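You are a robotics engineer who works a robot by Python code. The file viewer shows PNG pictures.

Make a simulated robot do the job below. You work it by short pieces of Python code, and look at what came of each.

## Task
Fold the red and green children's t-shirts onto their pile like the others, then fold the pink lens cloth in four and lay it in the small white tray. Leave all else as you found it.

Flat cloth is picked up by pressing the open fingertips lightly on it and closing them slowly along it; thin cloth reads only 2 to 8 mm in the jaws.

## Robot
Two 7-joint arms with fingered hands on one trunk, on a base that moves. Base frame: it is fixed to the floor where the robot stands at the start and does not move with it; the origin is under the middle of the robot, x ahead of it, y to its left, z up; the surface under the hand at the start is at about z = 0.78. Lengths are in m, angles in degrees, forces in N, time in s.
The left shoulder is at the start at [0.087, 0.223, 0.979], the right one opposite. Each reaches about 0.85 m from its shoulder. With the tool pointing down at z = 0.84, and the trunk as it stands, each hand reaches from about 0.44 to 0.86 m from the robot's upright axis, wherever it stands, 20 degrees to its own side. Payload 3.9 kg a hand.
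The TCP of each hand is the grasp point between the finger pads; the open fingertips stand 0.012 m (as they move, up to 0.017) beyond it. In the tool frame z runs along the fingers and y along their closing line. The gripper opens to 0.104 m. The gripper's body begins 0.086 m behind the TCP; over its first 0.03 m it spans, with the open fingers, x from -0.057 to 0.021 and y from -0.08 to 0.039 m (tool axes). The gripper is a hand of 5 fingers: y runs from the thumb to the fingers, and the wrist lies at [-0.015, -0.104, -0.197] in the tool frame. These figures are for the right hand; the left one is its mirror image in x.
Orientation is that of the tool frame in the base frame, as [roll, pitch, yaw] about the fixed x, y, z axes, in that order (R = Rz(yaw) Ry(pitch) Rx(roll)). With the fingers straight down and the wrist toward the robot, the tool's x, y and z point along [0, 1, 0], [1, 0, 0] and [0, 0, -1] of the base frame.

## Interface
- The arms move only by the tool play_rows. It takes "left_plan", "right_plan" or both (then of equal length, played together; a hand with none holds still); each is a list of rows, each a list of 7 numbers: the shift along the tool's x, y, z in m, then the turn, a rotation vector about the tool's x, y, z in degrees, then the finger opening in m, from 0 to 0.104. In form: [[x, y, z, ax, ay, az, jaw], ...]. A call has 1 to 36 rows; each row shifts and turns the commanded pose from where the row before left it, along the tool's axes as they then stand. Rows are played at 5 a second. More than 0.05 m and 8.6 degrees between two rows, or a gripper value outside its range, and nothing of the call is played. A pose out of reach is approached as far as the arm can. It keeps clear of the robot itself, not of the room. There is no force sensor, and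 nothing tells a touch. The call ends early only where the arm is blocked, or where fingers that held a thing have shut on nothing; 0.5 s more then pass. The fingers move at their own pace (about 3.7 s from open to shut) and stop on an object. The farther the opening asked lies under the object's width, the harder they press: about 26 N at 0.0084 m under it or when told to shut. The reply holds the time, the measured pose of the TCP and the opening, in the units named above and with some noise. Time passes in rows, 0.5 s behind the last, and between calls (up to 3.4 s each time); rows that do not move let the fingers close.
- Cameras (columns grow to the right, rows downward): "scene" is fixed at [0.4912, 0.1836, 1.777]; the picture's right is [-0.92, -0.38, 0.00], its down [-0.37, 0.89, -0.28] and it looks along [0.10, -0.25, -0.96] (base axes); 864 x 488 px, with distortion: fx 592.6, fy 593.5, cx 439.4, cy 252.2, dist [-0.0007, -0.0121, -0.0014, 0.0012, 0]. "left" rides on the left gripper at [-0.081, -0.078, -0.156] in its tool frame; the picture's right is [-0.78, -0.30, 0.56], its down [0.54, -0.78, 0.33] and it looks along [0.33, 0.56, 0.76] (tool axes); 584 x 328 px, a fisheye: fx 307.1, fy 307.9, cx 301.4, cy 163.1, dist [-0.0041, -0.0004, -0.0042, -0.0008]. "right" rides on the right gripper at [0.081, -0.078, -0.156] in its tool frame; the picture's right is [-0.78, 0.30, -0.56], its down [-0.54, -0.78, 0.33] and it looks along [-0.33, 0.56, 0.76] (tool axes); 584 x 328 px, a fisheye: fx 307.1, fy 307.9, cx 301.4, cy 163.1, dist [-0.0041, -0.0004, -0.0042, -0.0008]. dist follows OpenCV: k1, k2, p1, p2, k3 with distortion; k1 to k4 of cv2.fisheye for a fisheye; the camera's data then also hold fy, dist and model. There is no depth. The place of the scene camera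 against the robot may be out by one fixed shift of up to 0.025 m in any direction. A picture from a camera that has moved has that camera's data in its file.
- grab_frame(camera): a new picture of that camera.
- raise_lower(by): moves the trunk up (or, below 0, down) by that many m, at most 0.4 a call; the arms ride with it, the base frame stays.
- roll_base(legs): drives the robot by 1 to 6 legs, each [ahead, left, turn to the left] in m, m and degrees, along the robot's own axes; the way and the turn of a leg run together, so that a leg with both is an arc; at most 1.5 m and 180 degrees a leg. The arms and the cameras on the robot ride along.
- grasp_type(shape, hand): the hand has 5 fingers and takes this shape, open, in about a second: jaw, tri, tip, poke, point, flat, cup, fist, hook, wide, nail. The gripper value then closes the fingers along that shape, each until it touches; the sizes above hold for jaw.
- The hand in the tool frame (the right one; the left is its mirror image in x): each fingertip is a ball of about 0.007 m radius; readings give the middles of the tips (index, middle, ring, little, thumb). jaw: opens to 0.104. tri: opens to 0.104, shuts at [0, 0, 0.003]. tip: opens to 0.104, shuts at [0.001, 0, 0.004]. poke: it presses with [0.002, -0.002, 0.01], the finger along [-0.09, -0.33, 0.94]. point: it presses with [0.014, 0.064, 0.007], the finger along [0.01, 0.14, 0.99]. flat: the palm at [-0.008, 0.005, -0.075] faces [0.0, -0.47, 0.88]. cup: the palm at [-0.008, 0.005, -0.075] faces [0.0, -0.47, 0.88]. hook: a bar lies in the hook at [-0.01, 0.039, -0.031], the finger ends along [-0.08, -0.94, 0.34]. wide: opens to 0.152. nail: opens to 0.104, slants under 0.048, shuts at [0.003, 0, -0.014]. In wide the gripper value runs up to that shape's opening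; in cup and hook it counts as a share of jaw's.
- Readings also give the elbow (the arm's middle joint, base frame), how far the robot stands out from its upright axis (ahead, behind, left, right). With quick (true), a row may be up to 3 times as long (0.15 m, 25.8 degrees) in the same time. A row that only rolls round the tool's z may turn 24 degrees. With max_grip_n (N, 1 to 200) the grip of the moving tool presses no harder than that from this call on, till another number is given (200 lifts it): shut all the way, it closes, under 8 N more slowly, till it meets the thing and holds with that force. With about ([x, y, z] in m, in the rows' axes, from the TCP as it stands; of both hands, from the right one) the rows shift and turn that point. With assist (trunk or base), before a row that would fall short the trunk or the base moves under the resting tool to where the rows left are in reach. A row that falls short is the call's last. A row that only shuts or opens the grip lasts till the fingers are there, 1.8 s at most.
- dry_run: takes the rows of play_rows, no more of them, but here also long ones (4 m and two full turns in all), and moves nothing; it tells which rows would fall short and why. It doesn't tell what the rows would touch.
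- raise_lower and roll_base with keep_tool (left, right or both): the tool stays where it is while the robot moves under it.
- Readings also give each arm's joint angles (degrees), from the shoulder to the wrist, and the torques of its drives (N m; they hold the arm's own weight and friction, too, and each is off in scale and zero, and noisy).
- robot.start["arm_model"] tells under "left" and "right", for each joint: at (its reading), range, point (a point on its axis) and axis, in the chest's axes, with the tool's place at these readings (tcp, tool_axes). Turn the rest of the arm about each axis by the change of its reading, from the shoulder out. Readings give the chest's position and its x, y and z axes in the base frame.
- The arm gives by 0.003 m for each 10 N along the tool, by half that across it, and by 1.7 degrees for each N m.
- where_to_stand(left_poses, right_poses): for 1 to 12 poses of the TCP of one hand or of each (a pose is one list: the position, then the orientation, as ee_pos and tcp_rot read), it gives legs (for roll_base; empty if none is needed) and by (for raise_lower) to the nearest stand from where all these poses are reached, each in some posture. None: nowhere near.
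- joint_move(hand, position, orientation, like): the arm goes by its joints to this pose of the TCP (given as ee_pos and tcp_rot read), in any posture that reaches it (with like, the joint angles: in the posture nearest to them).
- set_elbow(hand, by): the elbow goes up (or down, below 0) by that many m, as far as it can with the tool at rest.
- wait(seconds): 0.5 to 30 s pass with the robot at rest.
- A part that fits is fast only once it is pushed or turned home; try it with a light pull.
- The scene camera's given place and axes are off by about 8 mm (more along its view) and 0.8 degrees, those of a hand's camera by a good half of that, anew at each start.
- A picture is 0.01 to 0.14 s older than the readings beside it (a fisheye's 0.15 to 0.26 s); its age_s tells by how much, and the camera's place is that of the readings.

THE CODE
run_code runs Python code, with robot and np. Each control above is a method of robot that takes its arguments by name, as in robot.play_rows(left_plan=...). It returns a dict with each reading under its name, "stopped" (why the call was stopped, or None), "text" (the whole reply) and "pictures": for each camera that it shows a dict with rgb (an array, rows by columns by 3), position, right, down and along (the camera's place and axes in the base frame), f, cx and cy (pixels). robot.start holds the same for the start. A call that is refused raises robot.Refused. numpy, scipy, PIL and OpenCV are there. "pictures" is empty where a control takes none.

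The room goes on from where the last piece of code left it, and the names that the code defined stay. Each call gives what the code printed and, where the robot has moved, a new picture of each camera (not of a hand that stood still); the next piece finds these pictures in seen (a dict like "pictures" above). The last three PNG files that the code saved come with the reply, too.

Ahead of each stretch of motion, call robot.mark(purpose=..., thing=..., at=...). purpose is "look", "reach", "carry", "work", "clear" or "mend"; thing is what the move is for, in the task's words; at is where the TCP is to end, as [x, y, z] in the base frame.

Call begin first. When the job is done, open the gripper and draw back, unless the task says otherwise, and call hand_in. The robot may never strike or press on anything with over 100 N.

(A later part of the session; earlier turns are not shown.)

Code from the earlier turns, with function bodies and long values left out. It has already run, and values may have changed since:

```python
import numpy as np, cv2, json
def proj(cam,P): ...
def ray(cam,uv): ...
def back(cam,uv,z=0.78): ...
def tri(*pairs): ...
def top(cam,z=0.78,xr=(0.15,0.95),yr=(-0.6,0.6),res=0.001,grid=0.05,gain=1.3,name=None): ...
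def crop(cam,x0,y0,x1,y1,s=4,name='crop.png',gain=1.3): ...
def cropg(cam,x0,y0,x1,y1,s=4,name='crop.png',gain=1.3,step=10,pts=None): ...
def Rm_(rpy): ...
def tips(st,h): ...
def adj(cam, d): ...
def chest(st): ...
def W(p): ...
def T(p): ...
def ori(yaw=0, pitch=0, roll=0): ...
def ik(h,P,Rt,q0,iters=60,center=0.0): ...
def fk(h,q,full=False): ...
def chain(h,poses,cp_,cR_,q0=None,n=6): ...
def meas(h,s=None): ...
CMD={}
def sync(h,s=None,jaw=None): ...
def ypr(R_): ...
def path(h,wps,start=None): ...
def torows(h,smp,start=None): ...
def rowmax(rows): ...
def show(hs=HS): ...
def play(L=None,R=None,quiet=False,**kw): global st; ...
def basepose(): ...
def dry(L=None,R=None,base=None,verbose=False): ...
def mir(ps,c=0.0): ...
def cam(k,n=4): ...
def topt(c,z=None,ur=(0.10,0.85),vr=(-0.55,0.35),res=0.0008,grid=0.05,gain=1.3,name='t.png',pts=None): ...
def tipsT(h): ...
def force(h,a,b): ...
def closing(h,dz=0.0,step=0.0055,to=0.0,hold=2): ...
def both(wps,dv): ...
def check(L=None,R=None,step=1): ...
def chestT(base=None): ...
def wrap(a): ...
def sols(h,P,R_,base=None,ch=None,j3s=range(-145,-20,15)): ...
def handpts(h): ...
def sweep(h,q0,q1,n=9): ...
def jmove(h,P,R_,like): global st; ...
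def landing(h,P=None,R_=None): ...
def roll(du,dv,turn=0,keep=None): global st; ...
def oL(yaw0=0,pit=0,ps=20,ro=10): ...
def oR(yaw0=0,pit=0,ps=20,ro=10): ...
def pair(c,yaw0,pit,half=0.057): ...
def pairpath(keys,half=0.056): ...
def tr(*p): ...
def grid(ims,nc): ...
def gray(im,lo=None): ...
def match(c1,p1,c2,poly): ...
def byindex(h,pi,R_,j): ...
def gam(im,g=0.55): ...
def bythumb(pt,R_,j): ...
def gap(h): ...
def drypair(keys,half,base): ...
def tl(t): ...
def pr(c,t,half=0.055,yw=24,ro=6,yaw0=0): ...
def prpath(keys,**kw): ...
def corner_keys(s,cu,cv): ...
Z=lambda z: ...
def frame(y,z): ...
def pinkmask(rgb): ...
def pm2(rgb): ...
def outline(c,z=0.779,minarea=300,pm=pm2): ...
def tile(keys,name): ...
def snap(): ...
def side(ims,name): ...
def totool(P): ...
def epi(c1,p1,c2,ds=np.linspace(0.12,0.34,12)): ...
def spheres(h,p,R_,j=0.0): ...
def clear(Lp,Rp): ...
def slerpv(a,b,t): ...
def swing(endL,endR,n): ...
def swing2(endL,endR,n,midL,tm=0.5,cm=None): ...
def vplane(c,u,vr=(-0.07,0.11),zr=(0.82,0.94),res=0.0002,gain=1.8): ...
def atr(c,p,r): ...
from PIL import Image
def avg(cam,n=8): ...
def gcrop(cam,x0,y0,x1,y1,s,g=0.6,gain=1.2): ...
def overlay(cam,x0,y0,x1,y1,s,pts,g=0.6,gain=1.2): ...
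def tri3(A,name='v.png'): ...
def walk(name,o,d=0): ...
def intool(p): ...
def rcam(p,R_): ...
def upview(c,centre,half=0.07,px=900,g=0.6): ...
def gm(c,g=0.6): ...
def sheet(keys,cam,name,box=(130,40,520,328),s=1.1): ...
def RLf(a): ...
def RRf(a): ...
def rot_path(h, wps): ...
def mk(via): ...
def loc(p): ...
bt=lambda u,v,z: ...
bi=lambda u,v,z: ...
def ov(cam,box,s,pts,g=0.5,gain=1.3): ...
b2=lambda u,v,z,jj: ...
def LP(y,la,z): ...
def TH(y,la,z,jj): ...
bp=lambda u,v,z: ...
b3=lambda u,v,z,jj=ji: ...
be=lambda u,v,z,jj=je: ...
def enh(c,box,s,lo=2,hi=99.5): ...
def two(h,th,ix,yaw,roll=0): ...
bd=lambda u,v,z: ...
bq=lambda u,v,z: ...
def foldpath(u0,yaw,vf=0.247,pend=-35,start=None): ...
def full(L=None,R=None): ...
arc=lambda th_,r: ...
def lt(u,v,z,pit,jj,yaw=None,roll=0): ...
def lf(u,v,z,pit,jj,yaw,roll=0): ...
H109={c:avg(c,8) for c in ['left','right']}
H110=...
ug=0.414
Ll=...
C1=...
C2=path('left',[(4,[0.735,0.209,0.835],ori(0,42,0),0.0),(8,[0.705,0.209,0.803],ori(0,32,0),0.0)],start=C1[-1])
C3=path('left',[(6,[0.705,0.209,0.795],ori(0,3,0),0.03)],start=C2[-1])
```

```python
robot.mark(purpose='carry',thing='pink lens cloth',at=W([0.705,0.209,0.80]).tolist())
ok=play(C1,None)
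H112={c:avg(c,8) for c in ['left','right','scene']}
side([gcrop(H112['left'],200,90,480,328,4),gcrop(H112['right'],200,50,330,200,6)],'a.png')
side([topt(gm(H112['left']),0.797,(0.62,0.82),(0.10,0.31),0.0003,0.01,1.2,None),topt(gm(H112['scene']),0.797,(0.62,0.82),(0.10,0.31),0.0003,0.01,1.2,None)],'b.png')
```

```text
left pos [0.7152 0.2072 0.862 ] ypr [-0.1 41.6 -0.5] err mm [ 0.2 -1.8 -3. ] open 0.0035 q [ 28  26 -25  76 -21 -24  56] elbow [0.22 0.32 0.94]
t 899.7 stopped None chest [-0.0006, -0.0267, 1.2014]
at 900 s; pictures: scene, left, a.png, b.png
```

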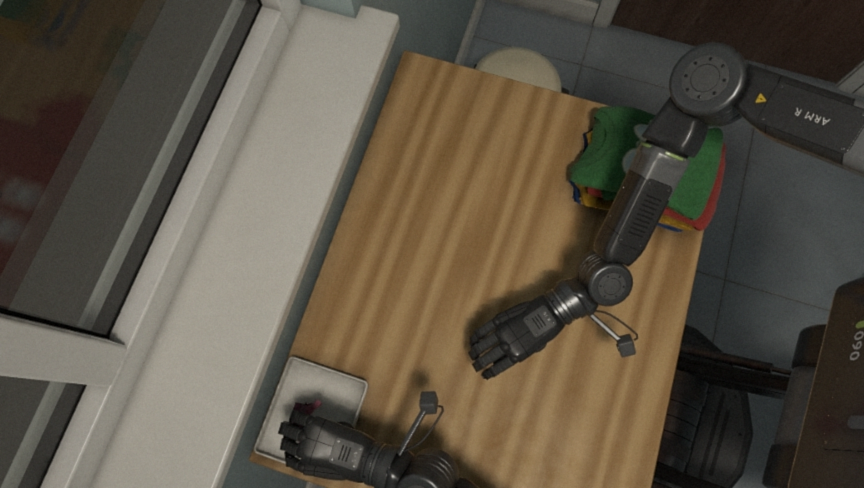

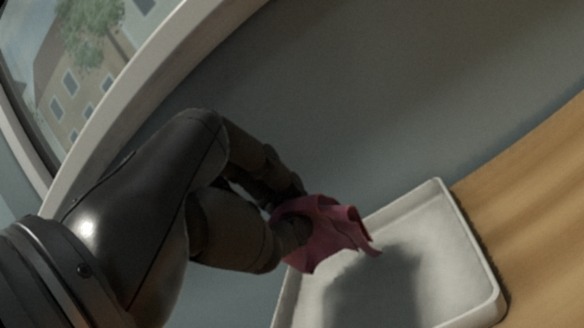

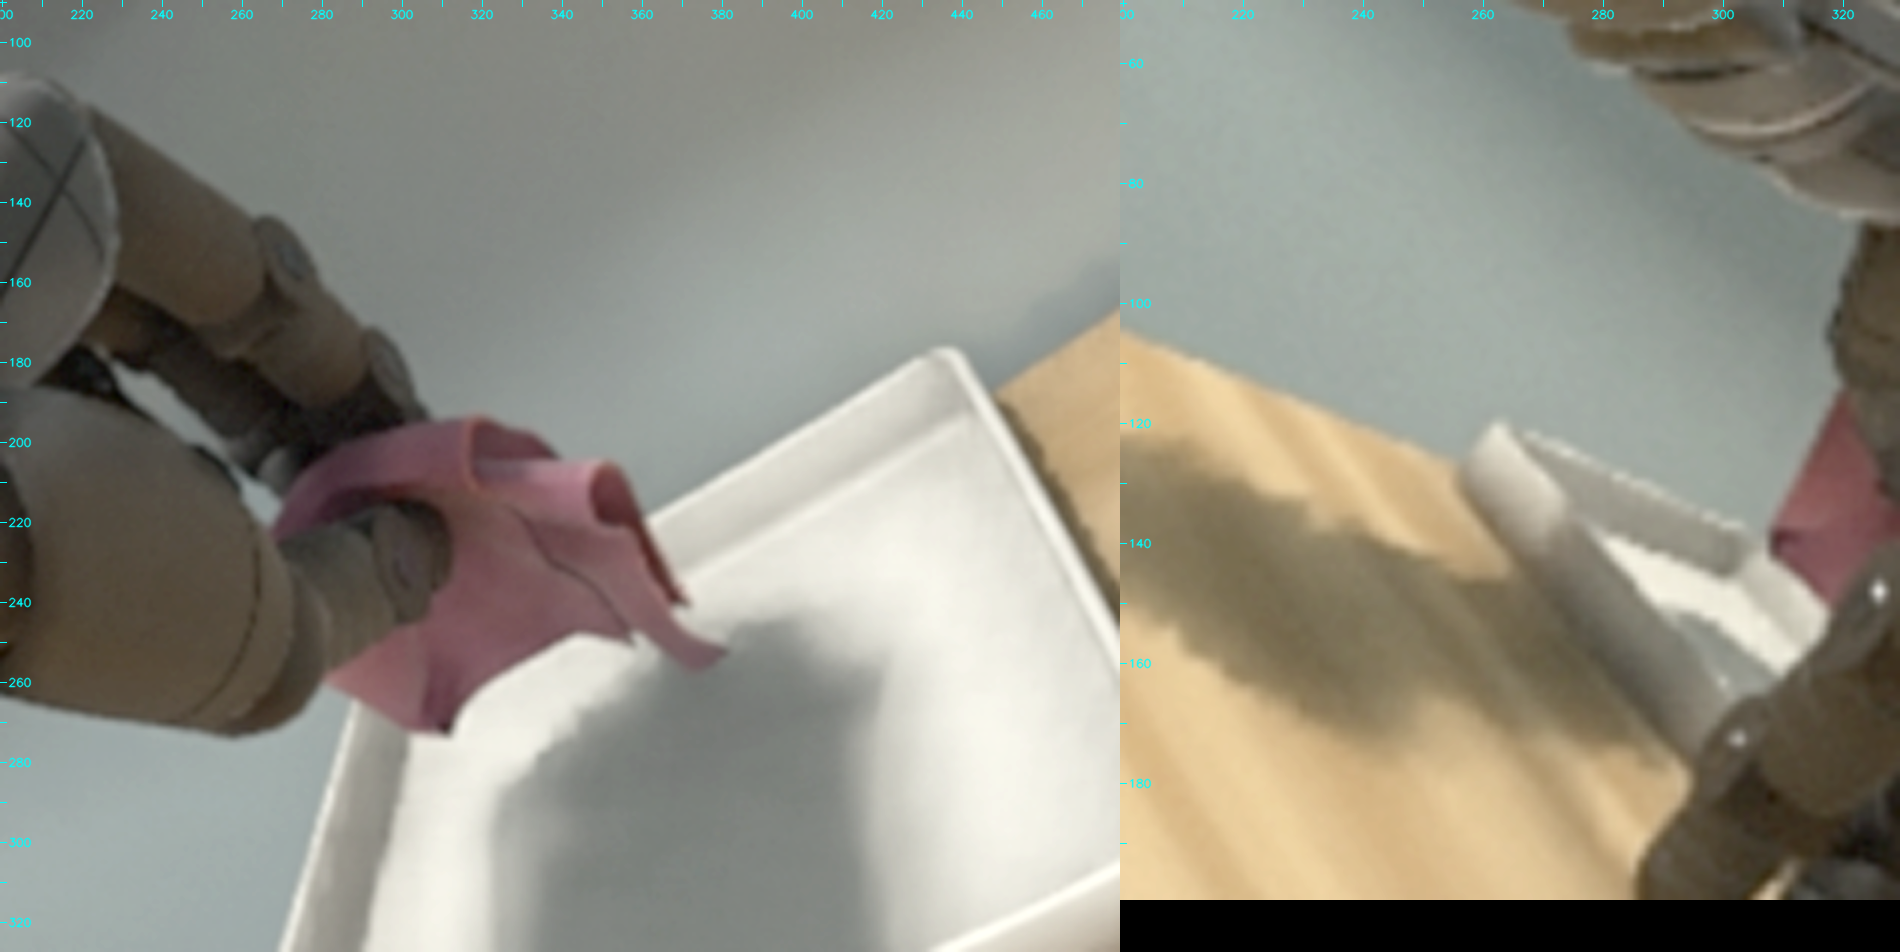

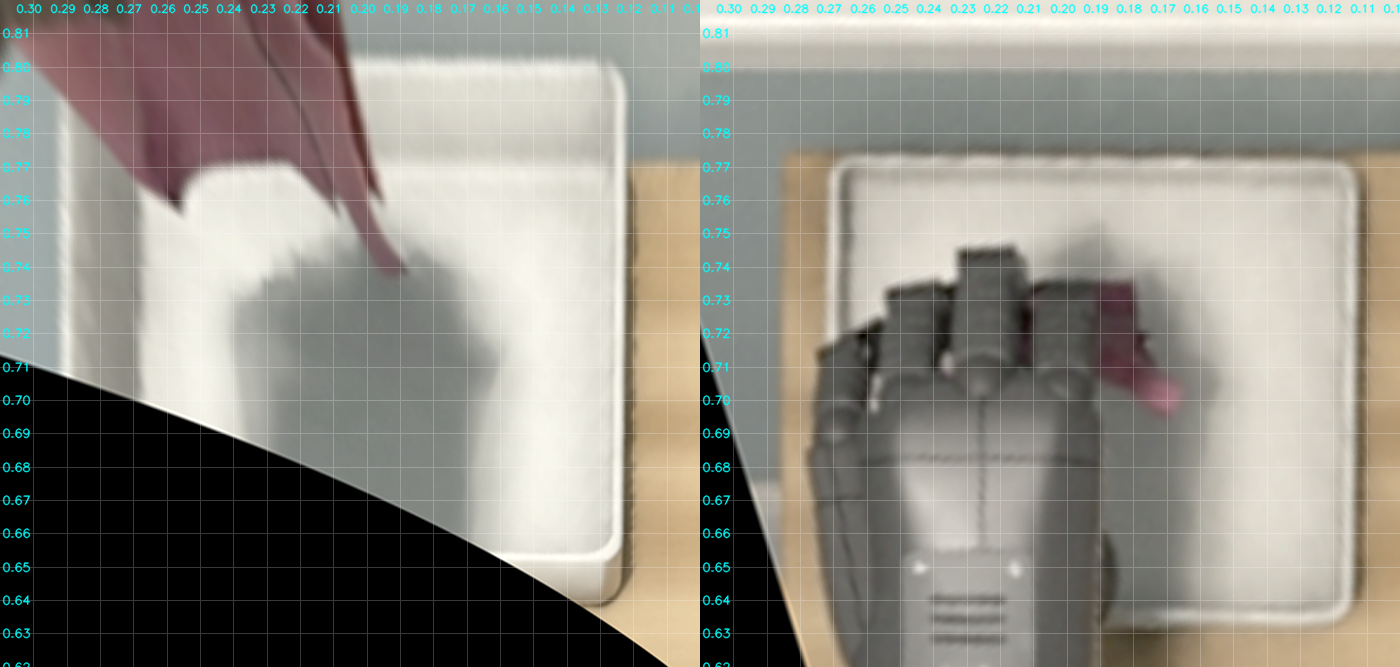

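```python
D1=path('left',[(7,[0.741,0.208,0.848],ori(0,57,0),0.0),(3,[0.738,0.208,0.835],None,None),(5,[0.724,0.208,0.8265],ori(0,56,0),None)])
def low(P):
    o=[]
    for p,R_,jj in P:
        S,r=spheres('left',p,R_,jj); over=(S[:,0]+r>0.65)&(S[:,0]-r<0.66)
        o.append((round(1000*((S[over,2]-r[over]).min()-0.797)) if over.any() else None, round(1000*((S[:,2]-r).min()-0.781)), round(1000*(0.80-(S[:,0]+r).max()))))
    return o
print(low(D1)); full(D1)
```

```text
[(61, 67, 68), (57, 65, 64), (53, 63, 60), (48, 60, 55), (43, 57, 50), (49, 53, 47), (42, 42, 45), (38, 38, 45), (33, 33, 46), (29, 29, 48), (17, 28, 50), (15, 26, 53), (13, 25, 57), (12, 25, 60), (11, 24, 62)]
['every row is in reach']
at 900 s; pictures: scene
```

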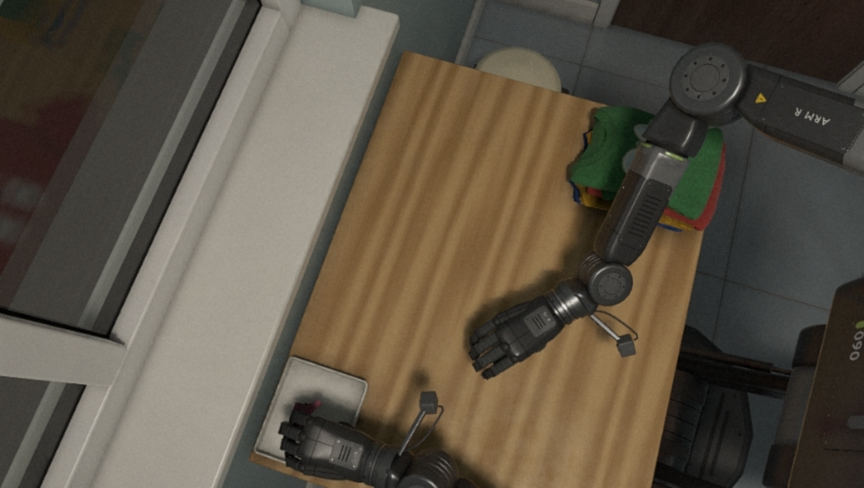

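```python
ok=play(D1[:10],None)
H113={c:avg(c,8) for c in ['left','right','scene']}
side([gcrop(H113['left'],240,150,440,310,5),gcrop(H113['right'],250,90,350,190,8)],'a.png')
side([topt(gm(H113['left']),0.783,(0.62,0.82),(0.10,0.31),0.0003,0.01,1.2,None),topt(gm(H113['scene']),0.797,(0.62,0.82),(0.10,0.31),0.0003,0.01,1.2,None)],'b.png')
```

```text
left pos [0.7384 0.2076 0.8327] ypr [ 0.2 56.8 -0.2] err mm [ 0.4 -0.4 -2.3] open 0.0034 q [ 29  -2  19  55 -49  16  38] elbow [0.22 0.17 0.92]
t 903.1 stopped None chest [-0.0006, -0.0271, 1.2011]
at 903 s; pictures: scene, left, a.png, b.png
```

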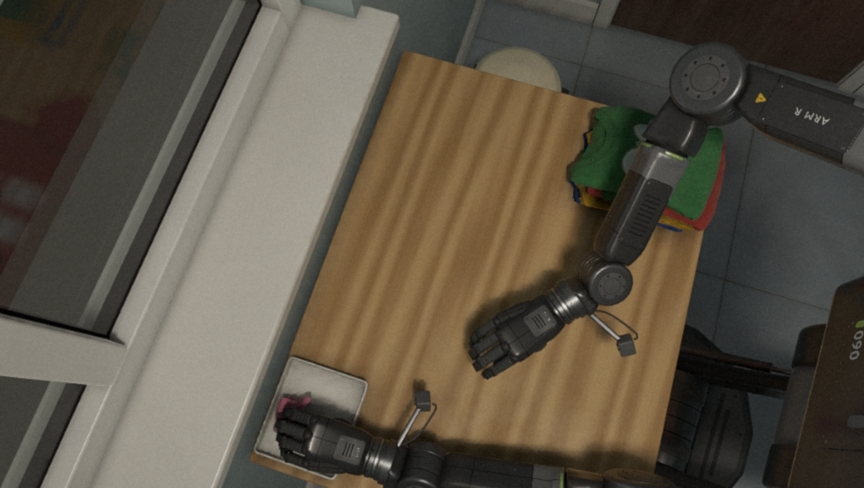

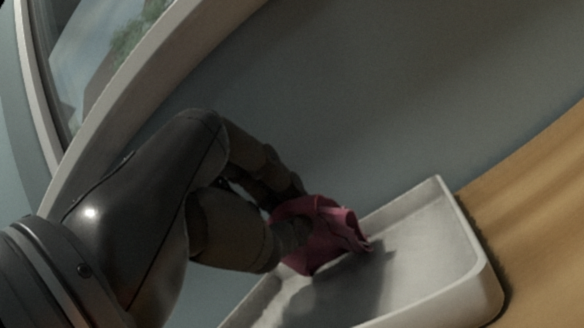

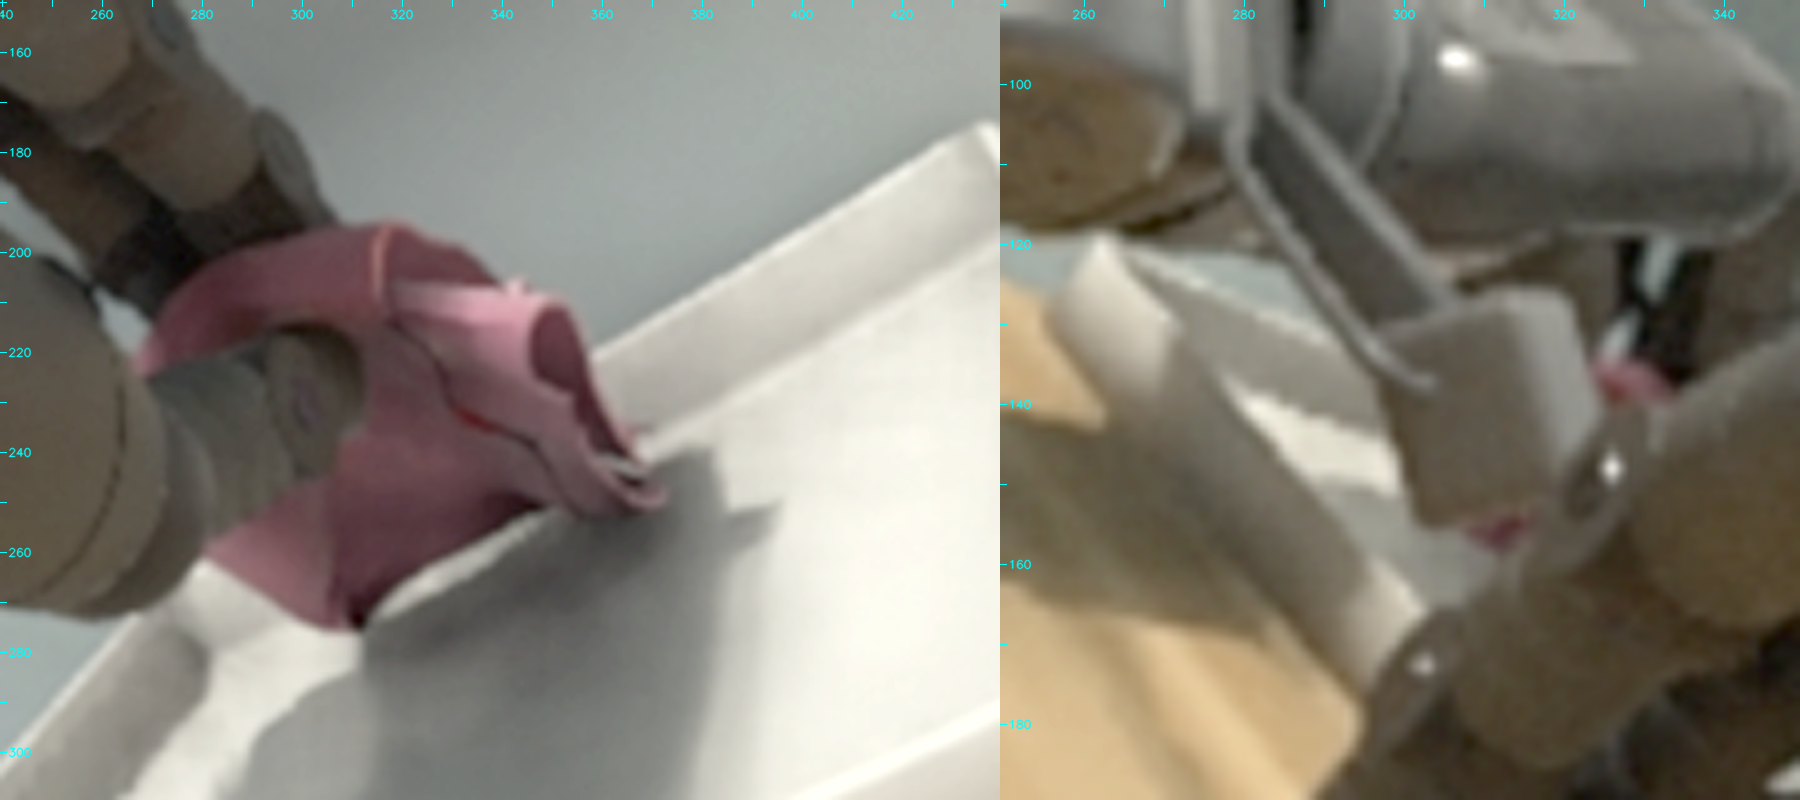

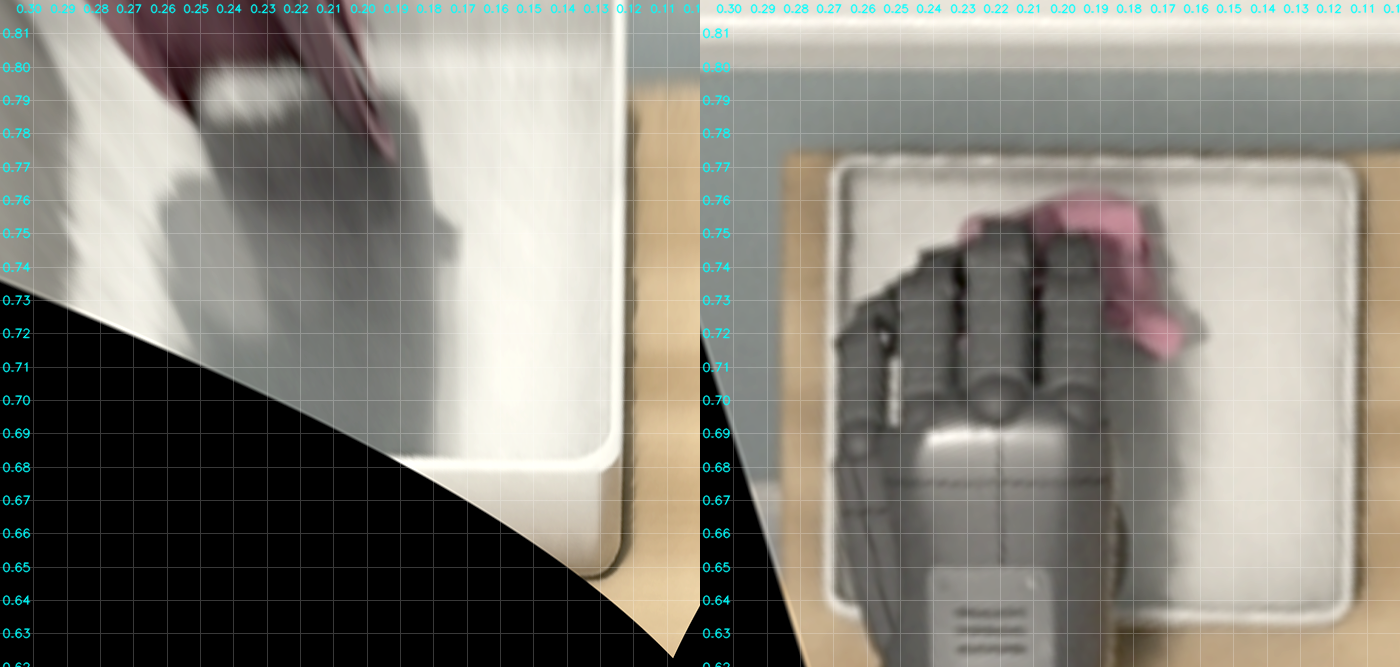

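```python
D2=path('left',[(5,[0.725,0.208,0.826],ori(0,54,0),None),(5,[0.712,0.208,0.813],ori(0,42,0),None),(5,[0.702,0.208,0.8025],ori(0,29,0),None)])
print(low(D2))
if check(D2,None):
    ok=play(D2,None)
    H114={c:avg(c,8) for c in ['left','right','scene']}
    side([gcrop(H114['left'],240,130,440,310,5),gcrop(H114['right'],250,90,350,190,8)],'a.png')
    side([topt(gm(H114['left']),0.783,(0.62,0.82),(0.10,0.31),0.0003,0.01,1.2,None),topt(gm(H114['scene']),0.79,(0.62,0.82),(0.10,0.31),0.0003,0.01,1.2,None)],'b.png')
    print(tipsT('left').round(4))
```

```text
[(19, 30, 49), (18, 31, 51), (16, 31, 54), (15, 31, 58), (13, 29, 60), (13, 26, 63), (13, 24, 65), (13, 21, 68), (13, 19, 70), (13, 16, 73), (13, 14, 75), (13, 12, 76), (13, 10, 77), (14, 8, 76), (15, 7, 75)]
dry: every row is in reach
left pos [0.7027 0.2079 0.8001] ypr [ 0.1 29.  -0.3] err mm [ 0.7 -0.1 -2.4] open 0.0034 q [ 32  29 -34  70  -6 -29  51] elbow [0.23 0.33 0.96]
t 906.6 stopped None chest [-0.0006, -0.0264, 1.2016]
[[0.7124 0.2019 0.8007]
 [0.7103 0.2195 0.8011]
 [0.7059 0.2359 0.8022]
 [0.703  0.251  0.8126]
 [0.6991 0.2075 0.7963]]
at 907 s; pictures: scene, left, a.png, b.png
```

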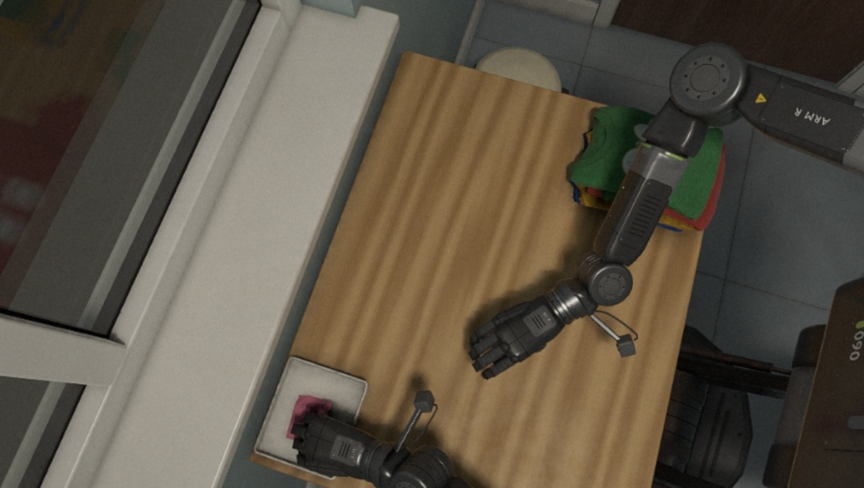

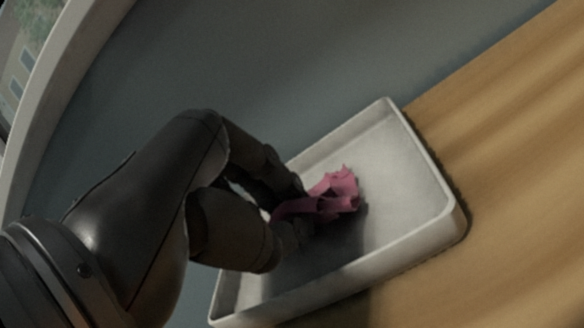

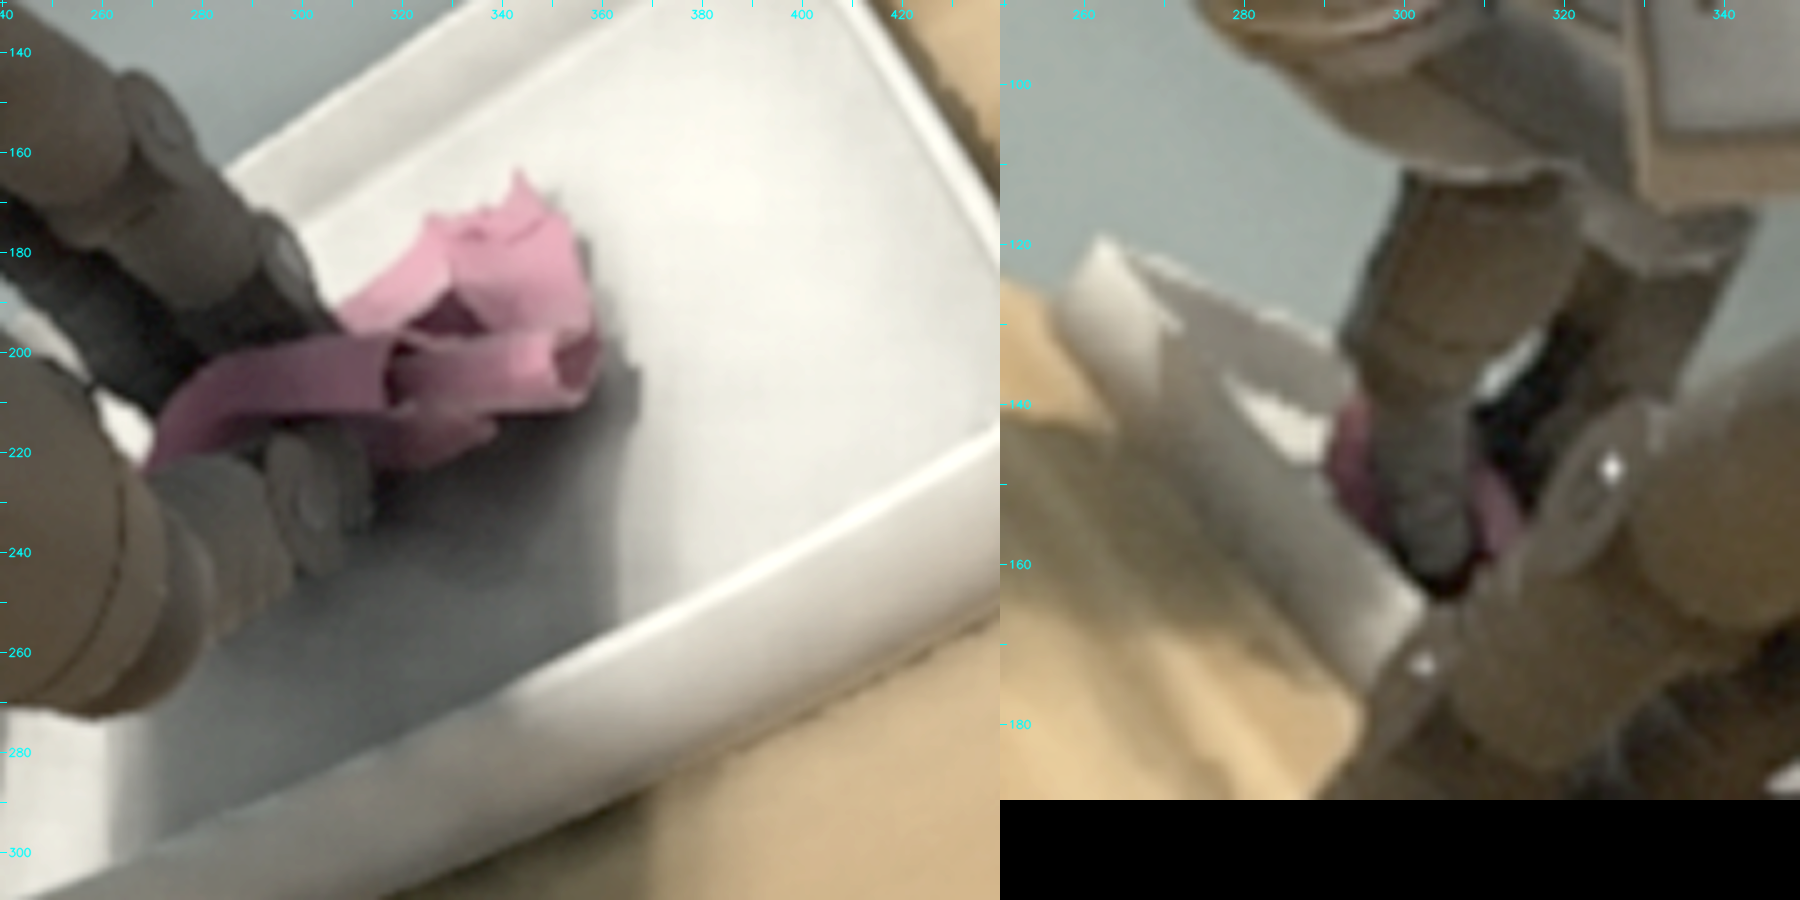

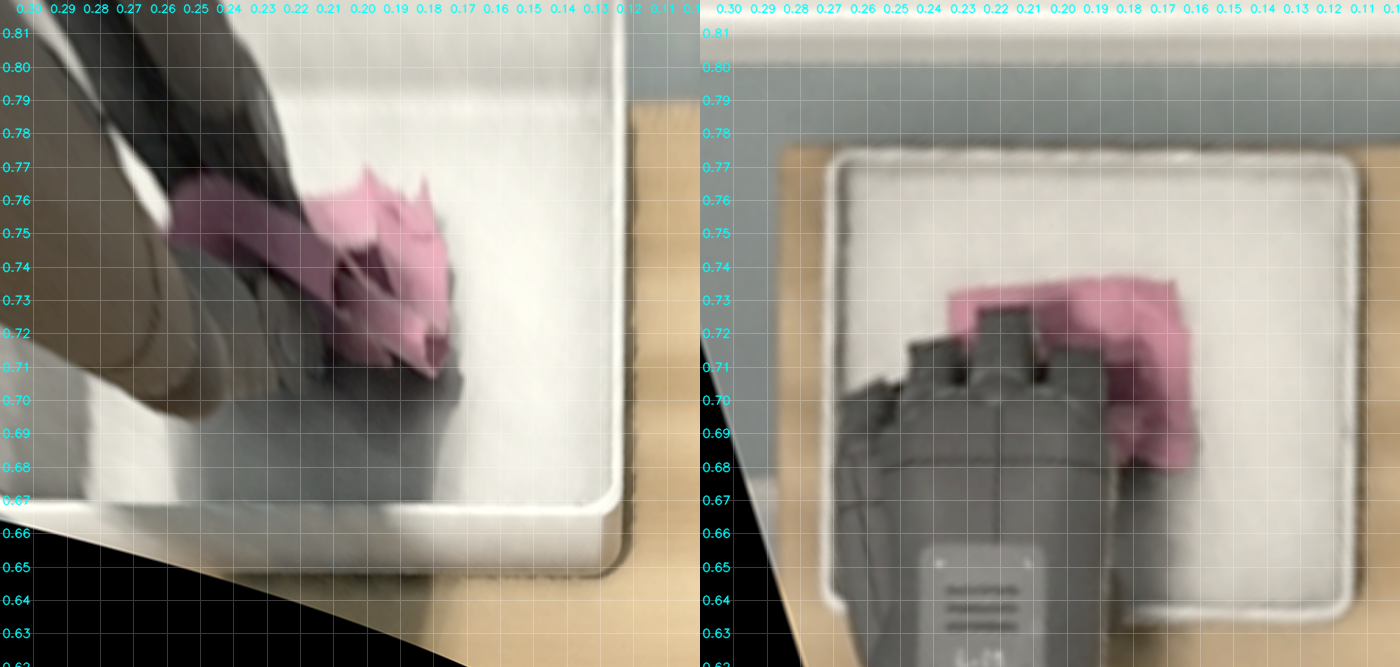

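```python
D3=path('left',[(3,*lf(0.7135,0.208,0.7995,19,0.010,0,0)),(3,*lf(0.7155,0.208,0.7955,5,0.018,0,-2)),(4,*lf(0.716,0.208,0.7945,-4,0.027,0,-3))])
for q in D3: print((q[0]+q[1]@np.array([0,-(q[2]/2+0.0075),0.003])).round(4),(q[0]+q[1]@np.array([0.011,(q[2]/2+0.0075),0.004])).round(4))
print(low(D3))
if check(D3,None):
    robot.mark(purpose='clear',thing='pink lens cloth',at=W(D3[-1][0]).tolist())
    ok=play(D3,None)
    H115={c:avg(c,8) for c in ['left','right','scene']}
    side([gcrop(H115['left'],240,130,440,310,5),gcrop(H115['right'],250,90,350,190,8)],'a.png')
    side([topt(gm(H115['left']),0.786,(0.62,0.82),(0.10,0.31),0.0003,0.01,1.2,None),topt(gm(H115['scene']),0.79,(0.62,0.82),(0.10,0.31),0.0003,0.01,1.2,None)],'b.png')
    print(tipsT('left').round(4))
```

```text
[0.6947 0.208  0.795 ] [0.7116 0.219  0.802 ]
[0.6921 0.208  0.7934] [0.7125 0.219  0.8007]
[0.6895 0.208  0.7923] [0.7135 0.219  0.7995]
[0.6872 0.208  0.7924] [0.7142 0.219  0.7981]
[0.6849 0.2079 0.7928] [0.7149 0.219  0.7966]
[0.6825 0.2079 0.7936] [0.7155 0.219  0.7951]
[0.6804 0.208  0.7946] [0.7156 0.219  0.7948]
[0.6781 0.2081 0.7958] [0.7156 0.219  0.7947]
[0.6759 0.2081 0.7972] [0.7156 0.219  0.7945]
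[0.6742 0.2082 0.7984] [0.716  0.219  0.7939]
[(17, 6, 71), (19, 4, 68), (20, 3, 64), (24, 3, 59), (27, 4, 55), (9, 5, 51), (10, 6, 49), (12, 7, 48), (14, 6, 46), (15, 6, 44)]
dry: every row is in reach
left pos [0.6957 0.2079 0.7982] ypr [-0.1 -4.1 -3.2] err mm [ 0.3 -0.4 -1.7] open 0.0277 q [ 55  28 -47  51  43 -54  21] elbow [0.31 0.31 1.04]
t 909.0 stopped None chest [-0.0005, -0.0268, 1.2021]
[[0.7134 0.202  0.7948]
 [0.7151 0.2183 0.7932]
 [0.7124 0.2366 0.7951]
 [0.7162 0.2514 0.8066]
 [0.6768 0.2081 0.7982]]
at 909 s; pictures: scene, left, a.png, b.png
```

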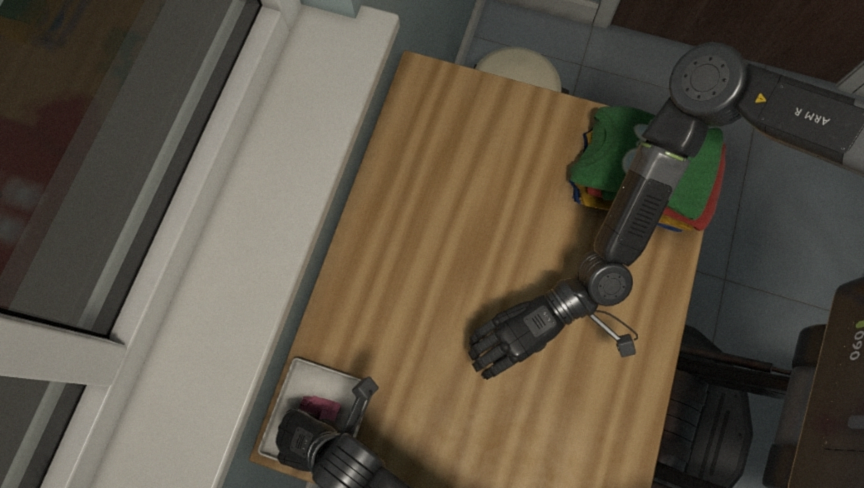

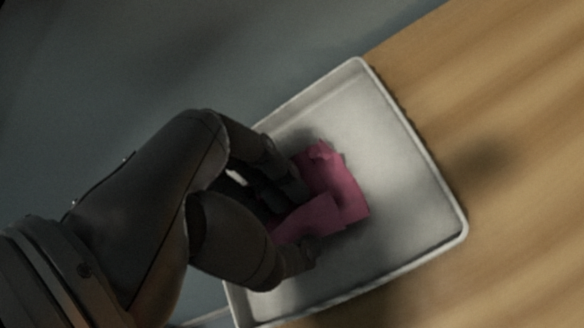

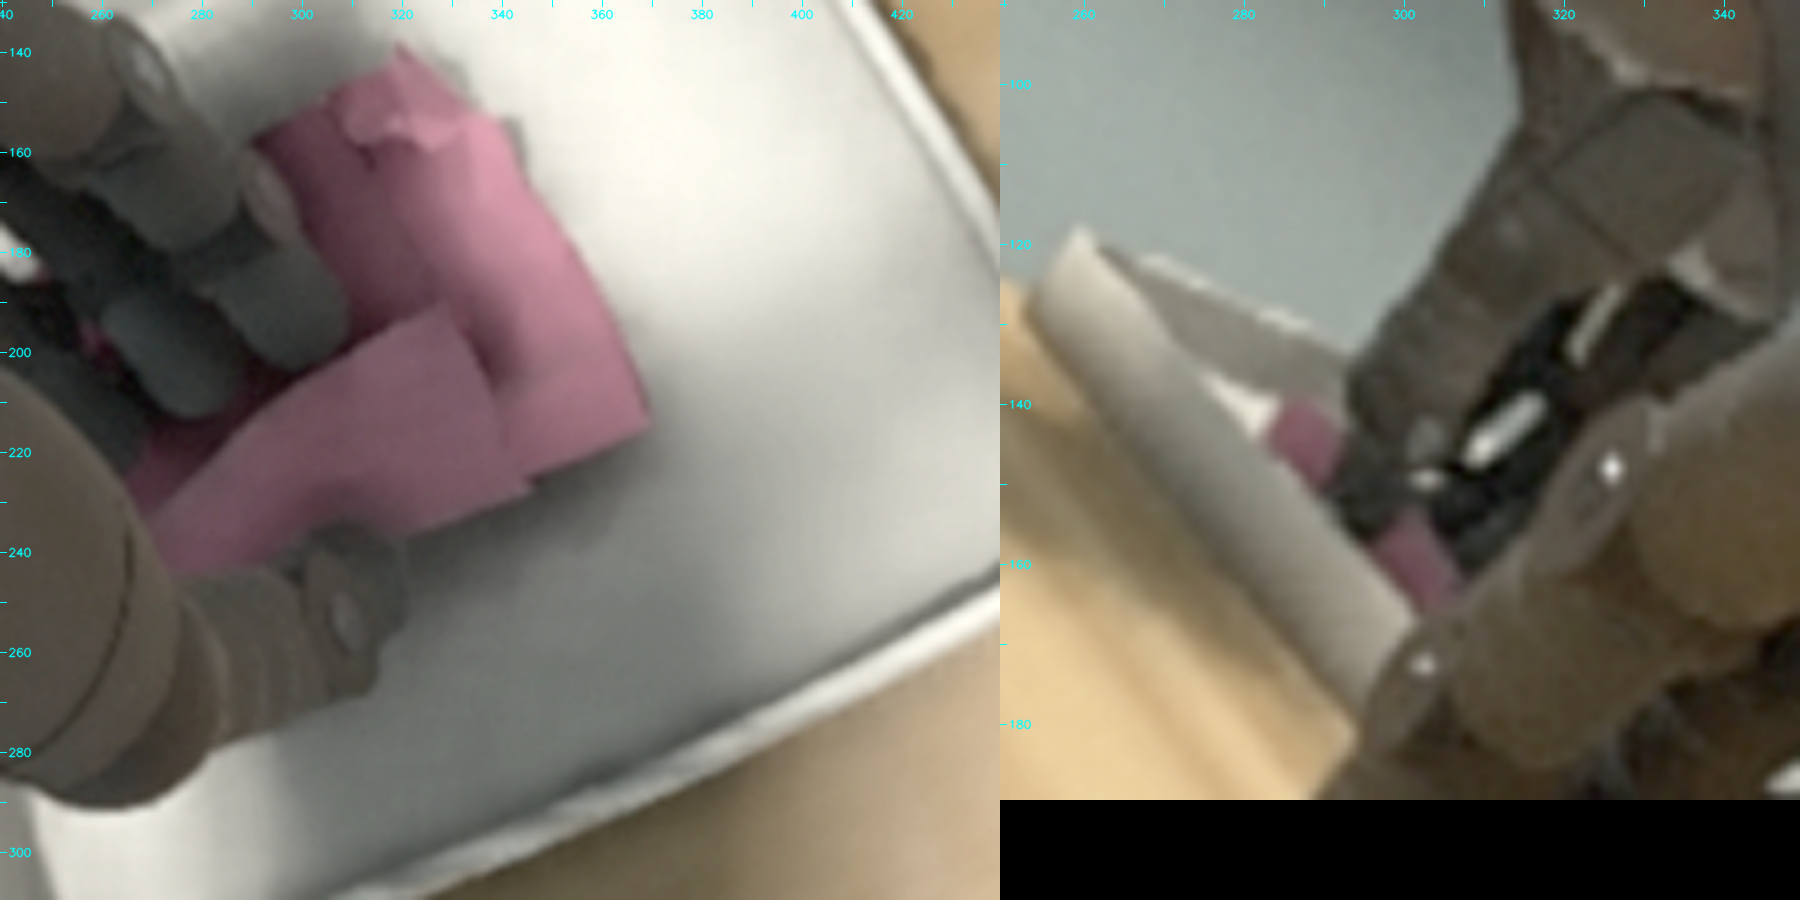

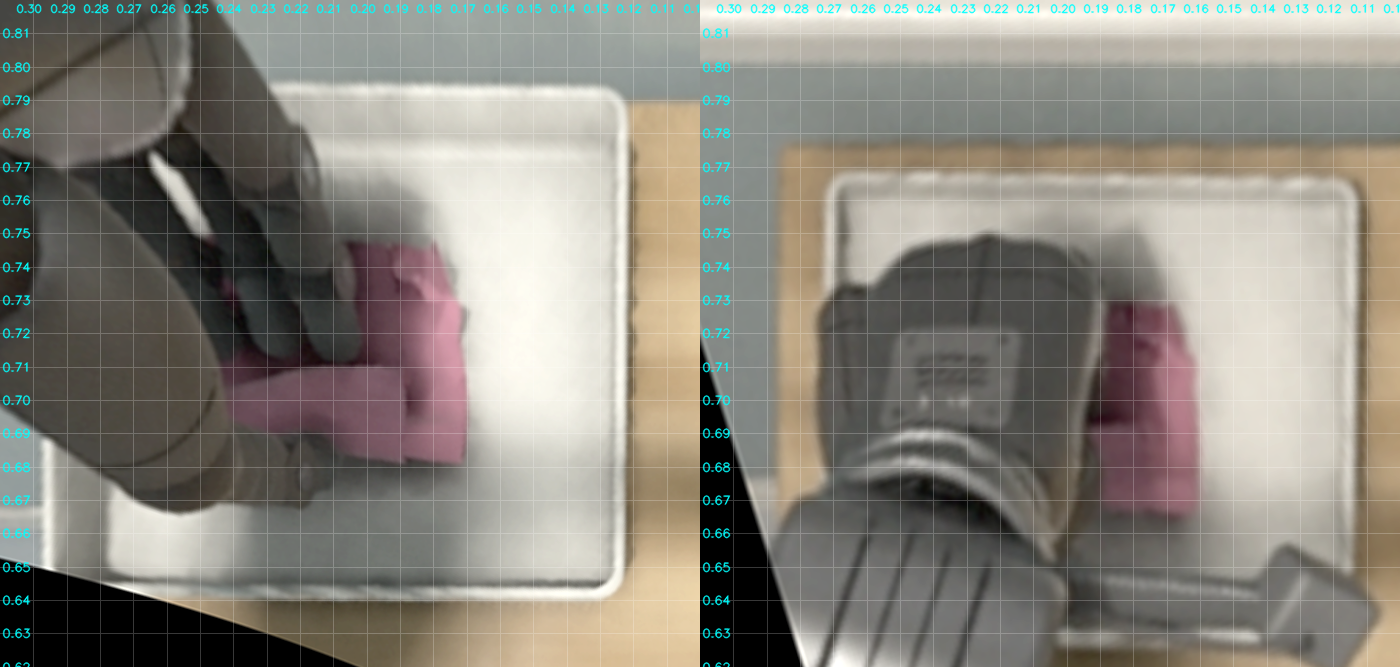

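```python
D4=path('left',[(6,[0.697,0.218,0.828],ori(0,6,0),0.02)])
print(low(D4))
if check(D4,None):
    ok=play(D4,None)
    H116={c:avg(c,10) for c in ['left','right','scene']}
    side([gcrop(H116['left'],240,140,440,320,5),gcrop(H116['right'],250,90,350,190,8)],'a.png')
    side([topt(gm(H116['left']),0.786,(0.62,0.82),(0.10,0.31),0.0003,0.01,1.2,None),topt(gm(H116['scene']),0.79,(0.62,0.82),(0.10,0.31),0.0003,0.01,1.2,None)],'b.png')
```

```text
[(17, 10, 45), (21, 15, 47), (27, 22, 49), (32, 27, 50), (36, 32, 51), (38, 34, 53)]
dry: every row is in reach
left pos [0.6973 0.2175 0.8259] ypr [ 0.2  5.9 -0.3] err mm [ 0.3 -0.5 -2.1] open 0.0191 q [ 50  33 -46  65  32 -51  31] elbow [0.29 0.34 1.03]
t 910.9 stopped None chest [-0.0004, -0.0264, 1.2021]
at 911 s; pictures: scene, left, a.png, b.png
```

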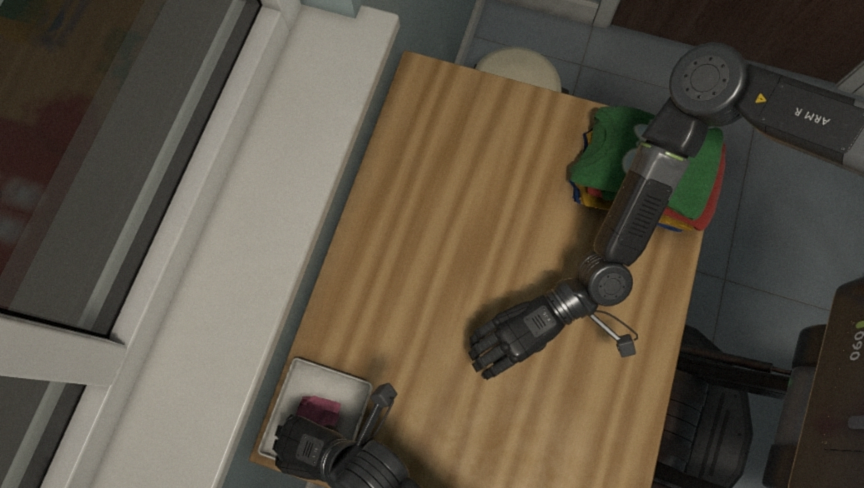

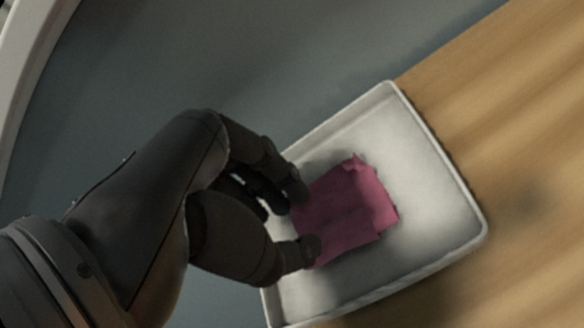

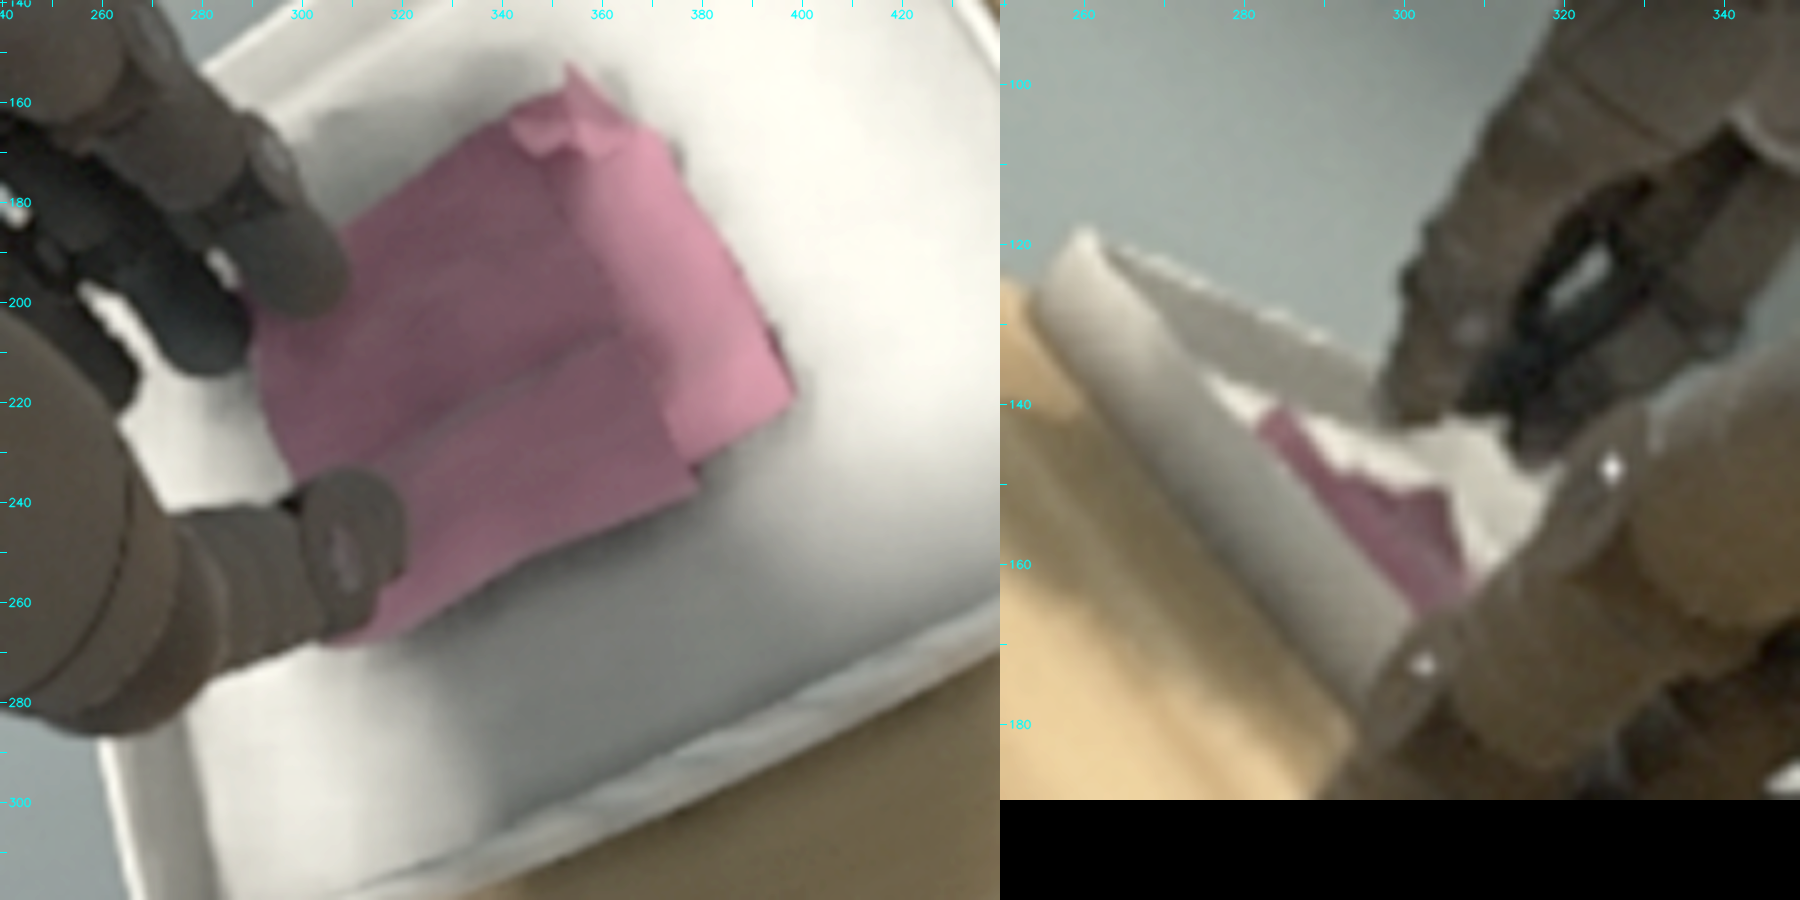

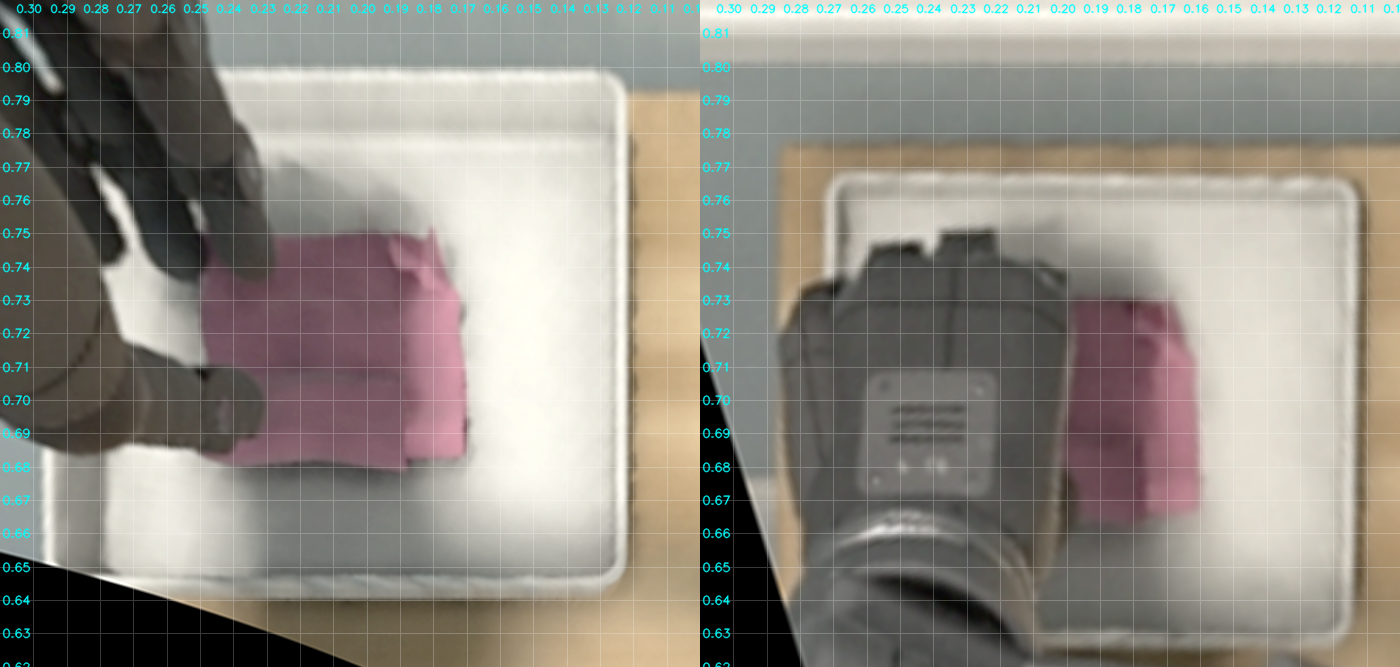

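```python
Ll=path('left',[(5,[0.672,0.225,0.875],ori(0,10,0),0.04),(12,[0.54,0.27,0.95],ori(0,18,0),0.104)])
Rr=path('right',[(5,[0.468,0.03,0.875],ori(48,36,0),0.04),(12,[0.50,0.0,0.96],ori(36,28,0),0.104)])
print(low(Ll)[:6],min(c[0] for c in clear(Ll,Rr)))
if check(Ll,Rr):
    robot.mark(purpose='clear',thing='pink lens cloth',at=W(Ll[-1][0]).tolist())
    ok=play(Ll,Rr)
    H117={c:avg(c,12) for c in ['left','right','scene']}
    side([topt(gm(H117['scene']),0.788,(0.60,0.82),(0.08,0.31),0.0003,0.01,1.2,None),topt(gm(H117['scene']),0.87,(0.16,0.48),(-0.52,-0.22),0.0004,0.02,1.2,None)],'b.png')
    Image.fromarray(gcrop(H117['left'],0,0,584,328,2)).save('a.png')
```

```text
[(43, 39, 55), (51, 48, 59), (42, 58, 65), (53, 69, 71), (62, 78, 77), (170, 85, 85)] 108
dry: right hand would fall short: row 15, 16 (row 15: joint 3, 5 at its end (1 is at the shoulder); short by 0.004 m and 1.0 degrees; another posture of the arm reaches the last pose; with assist the robot looks for a place from which the rows are in reach)
at 911 s; pictures: scene
```

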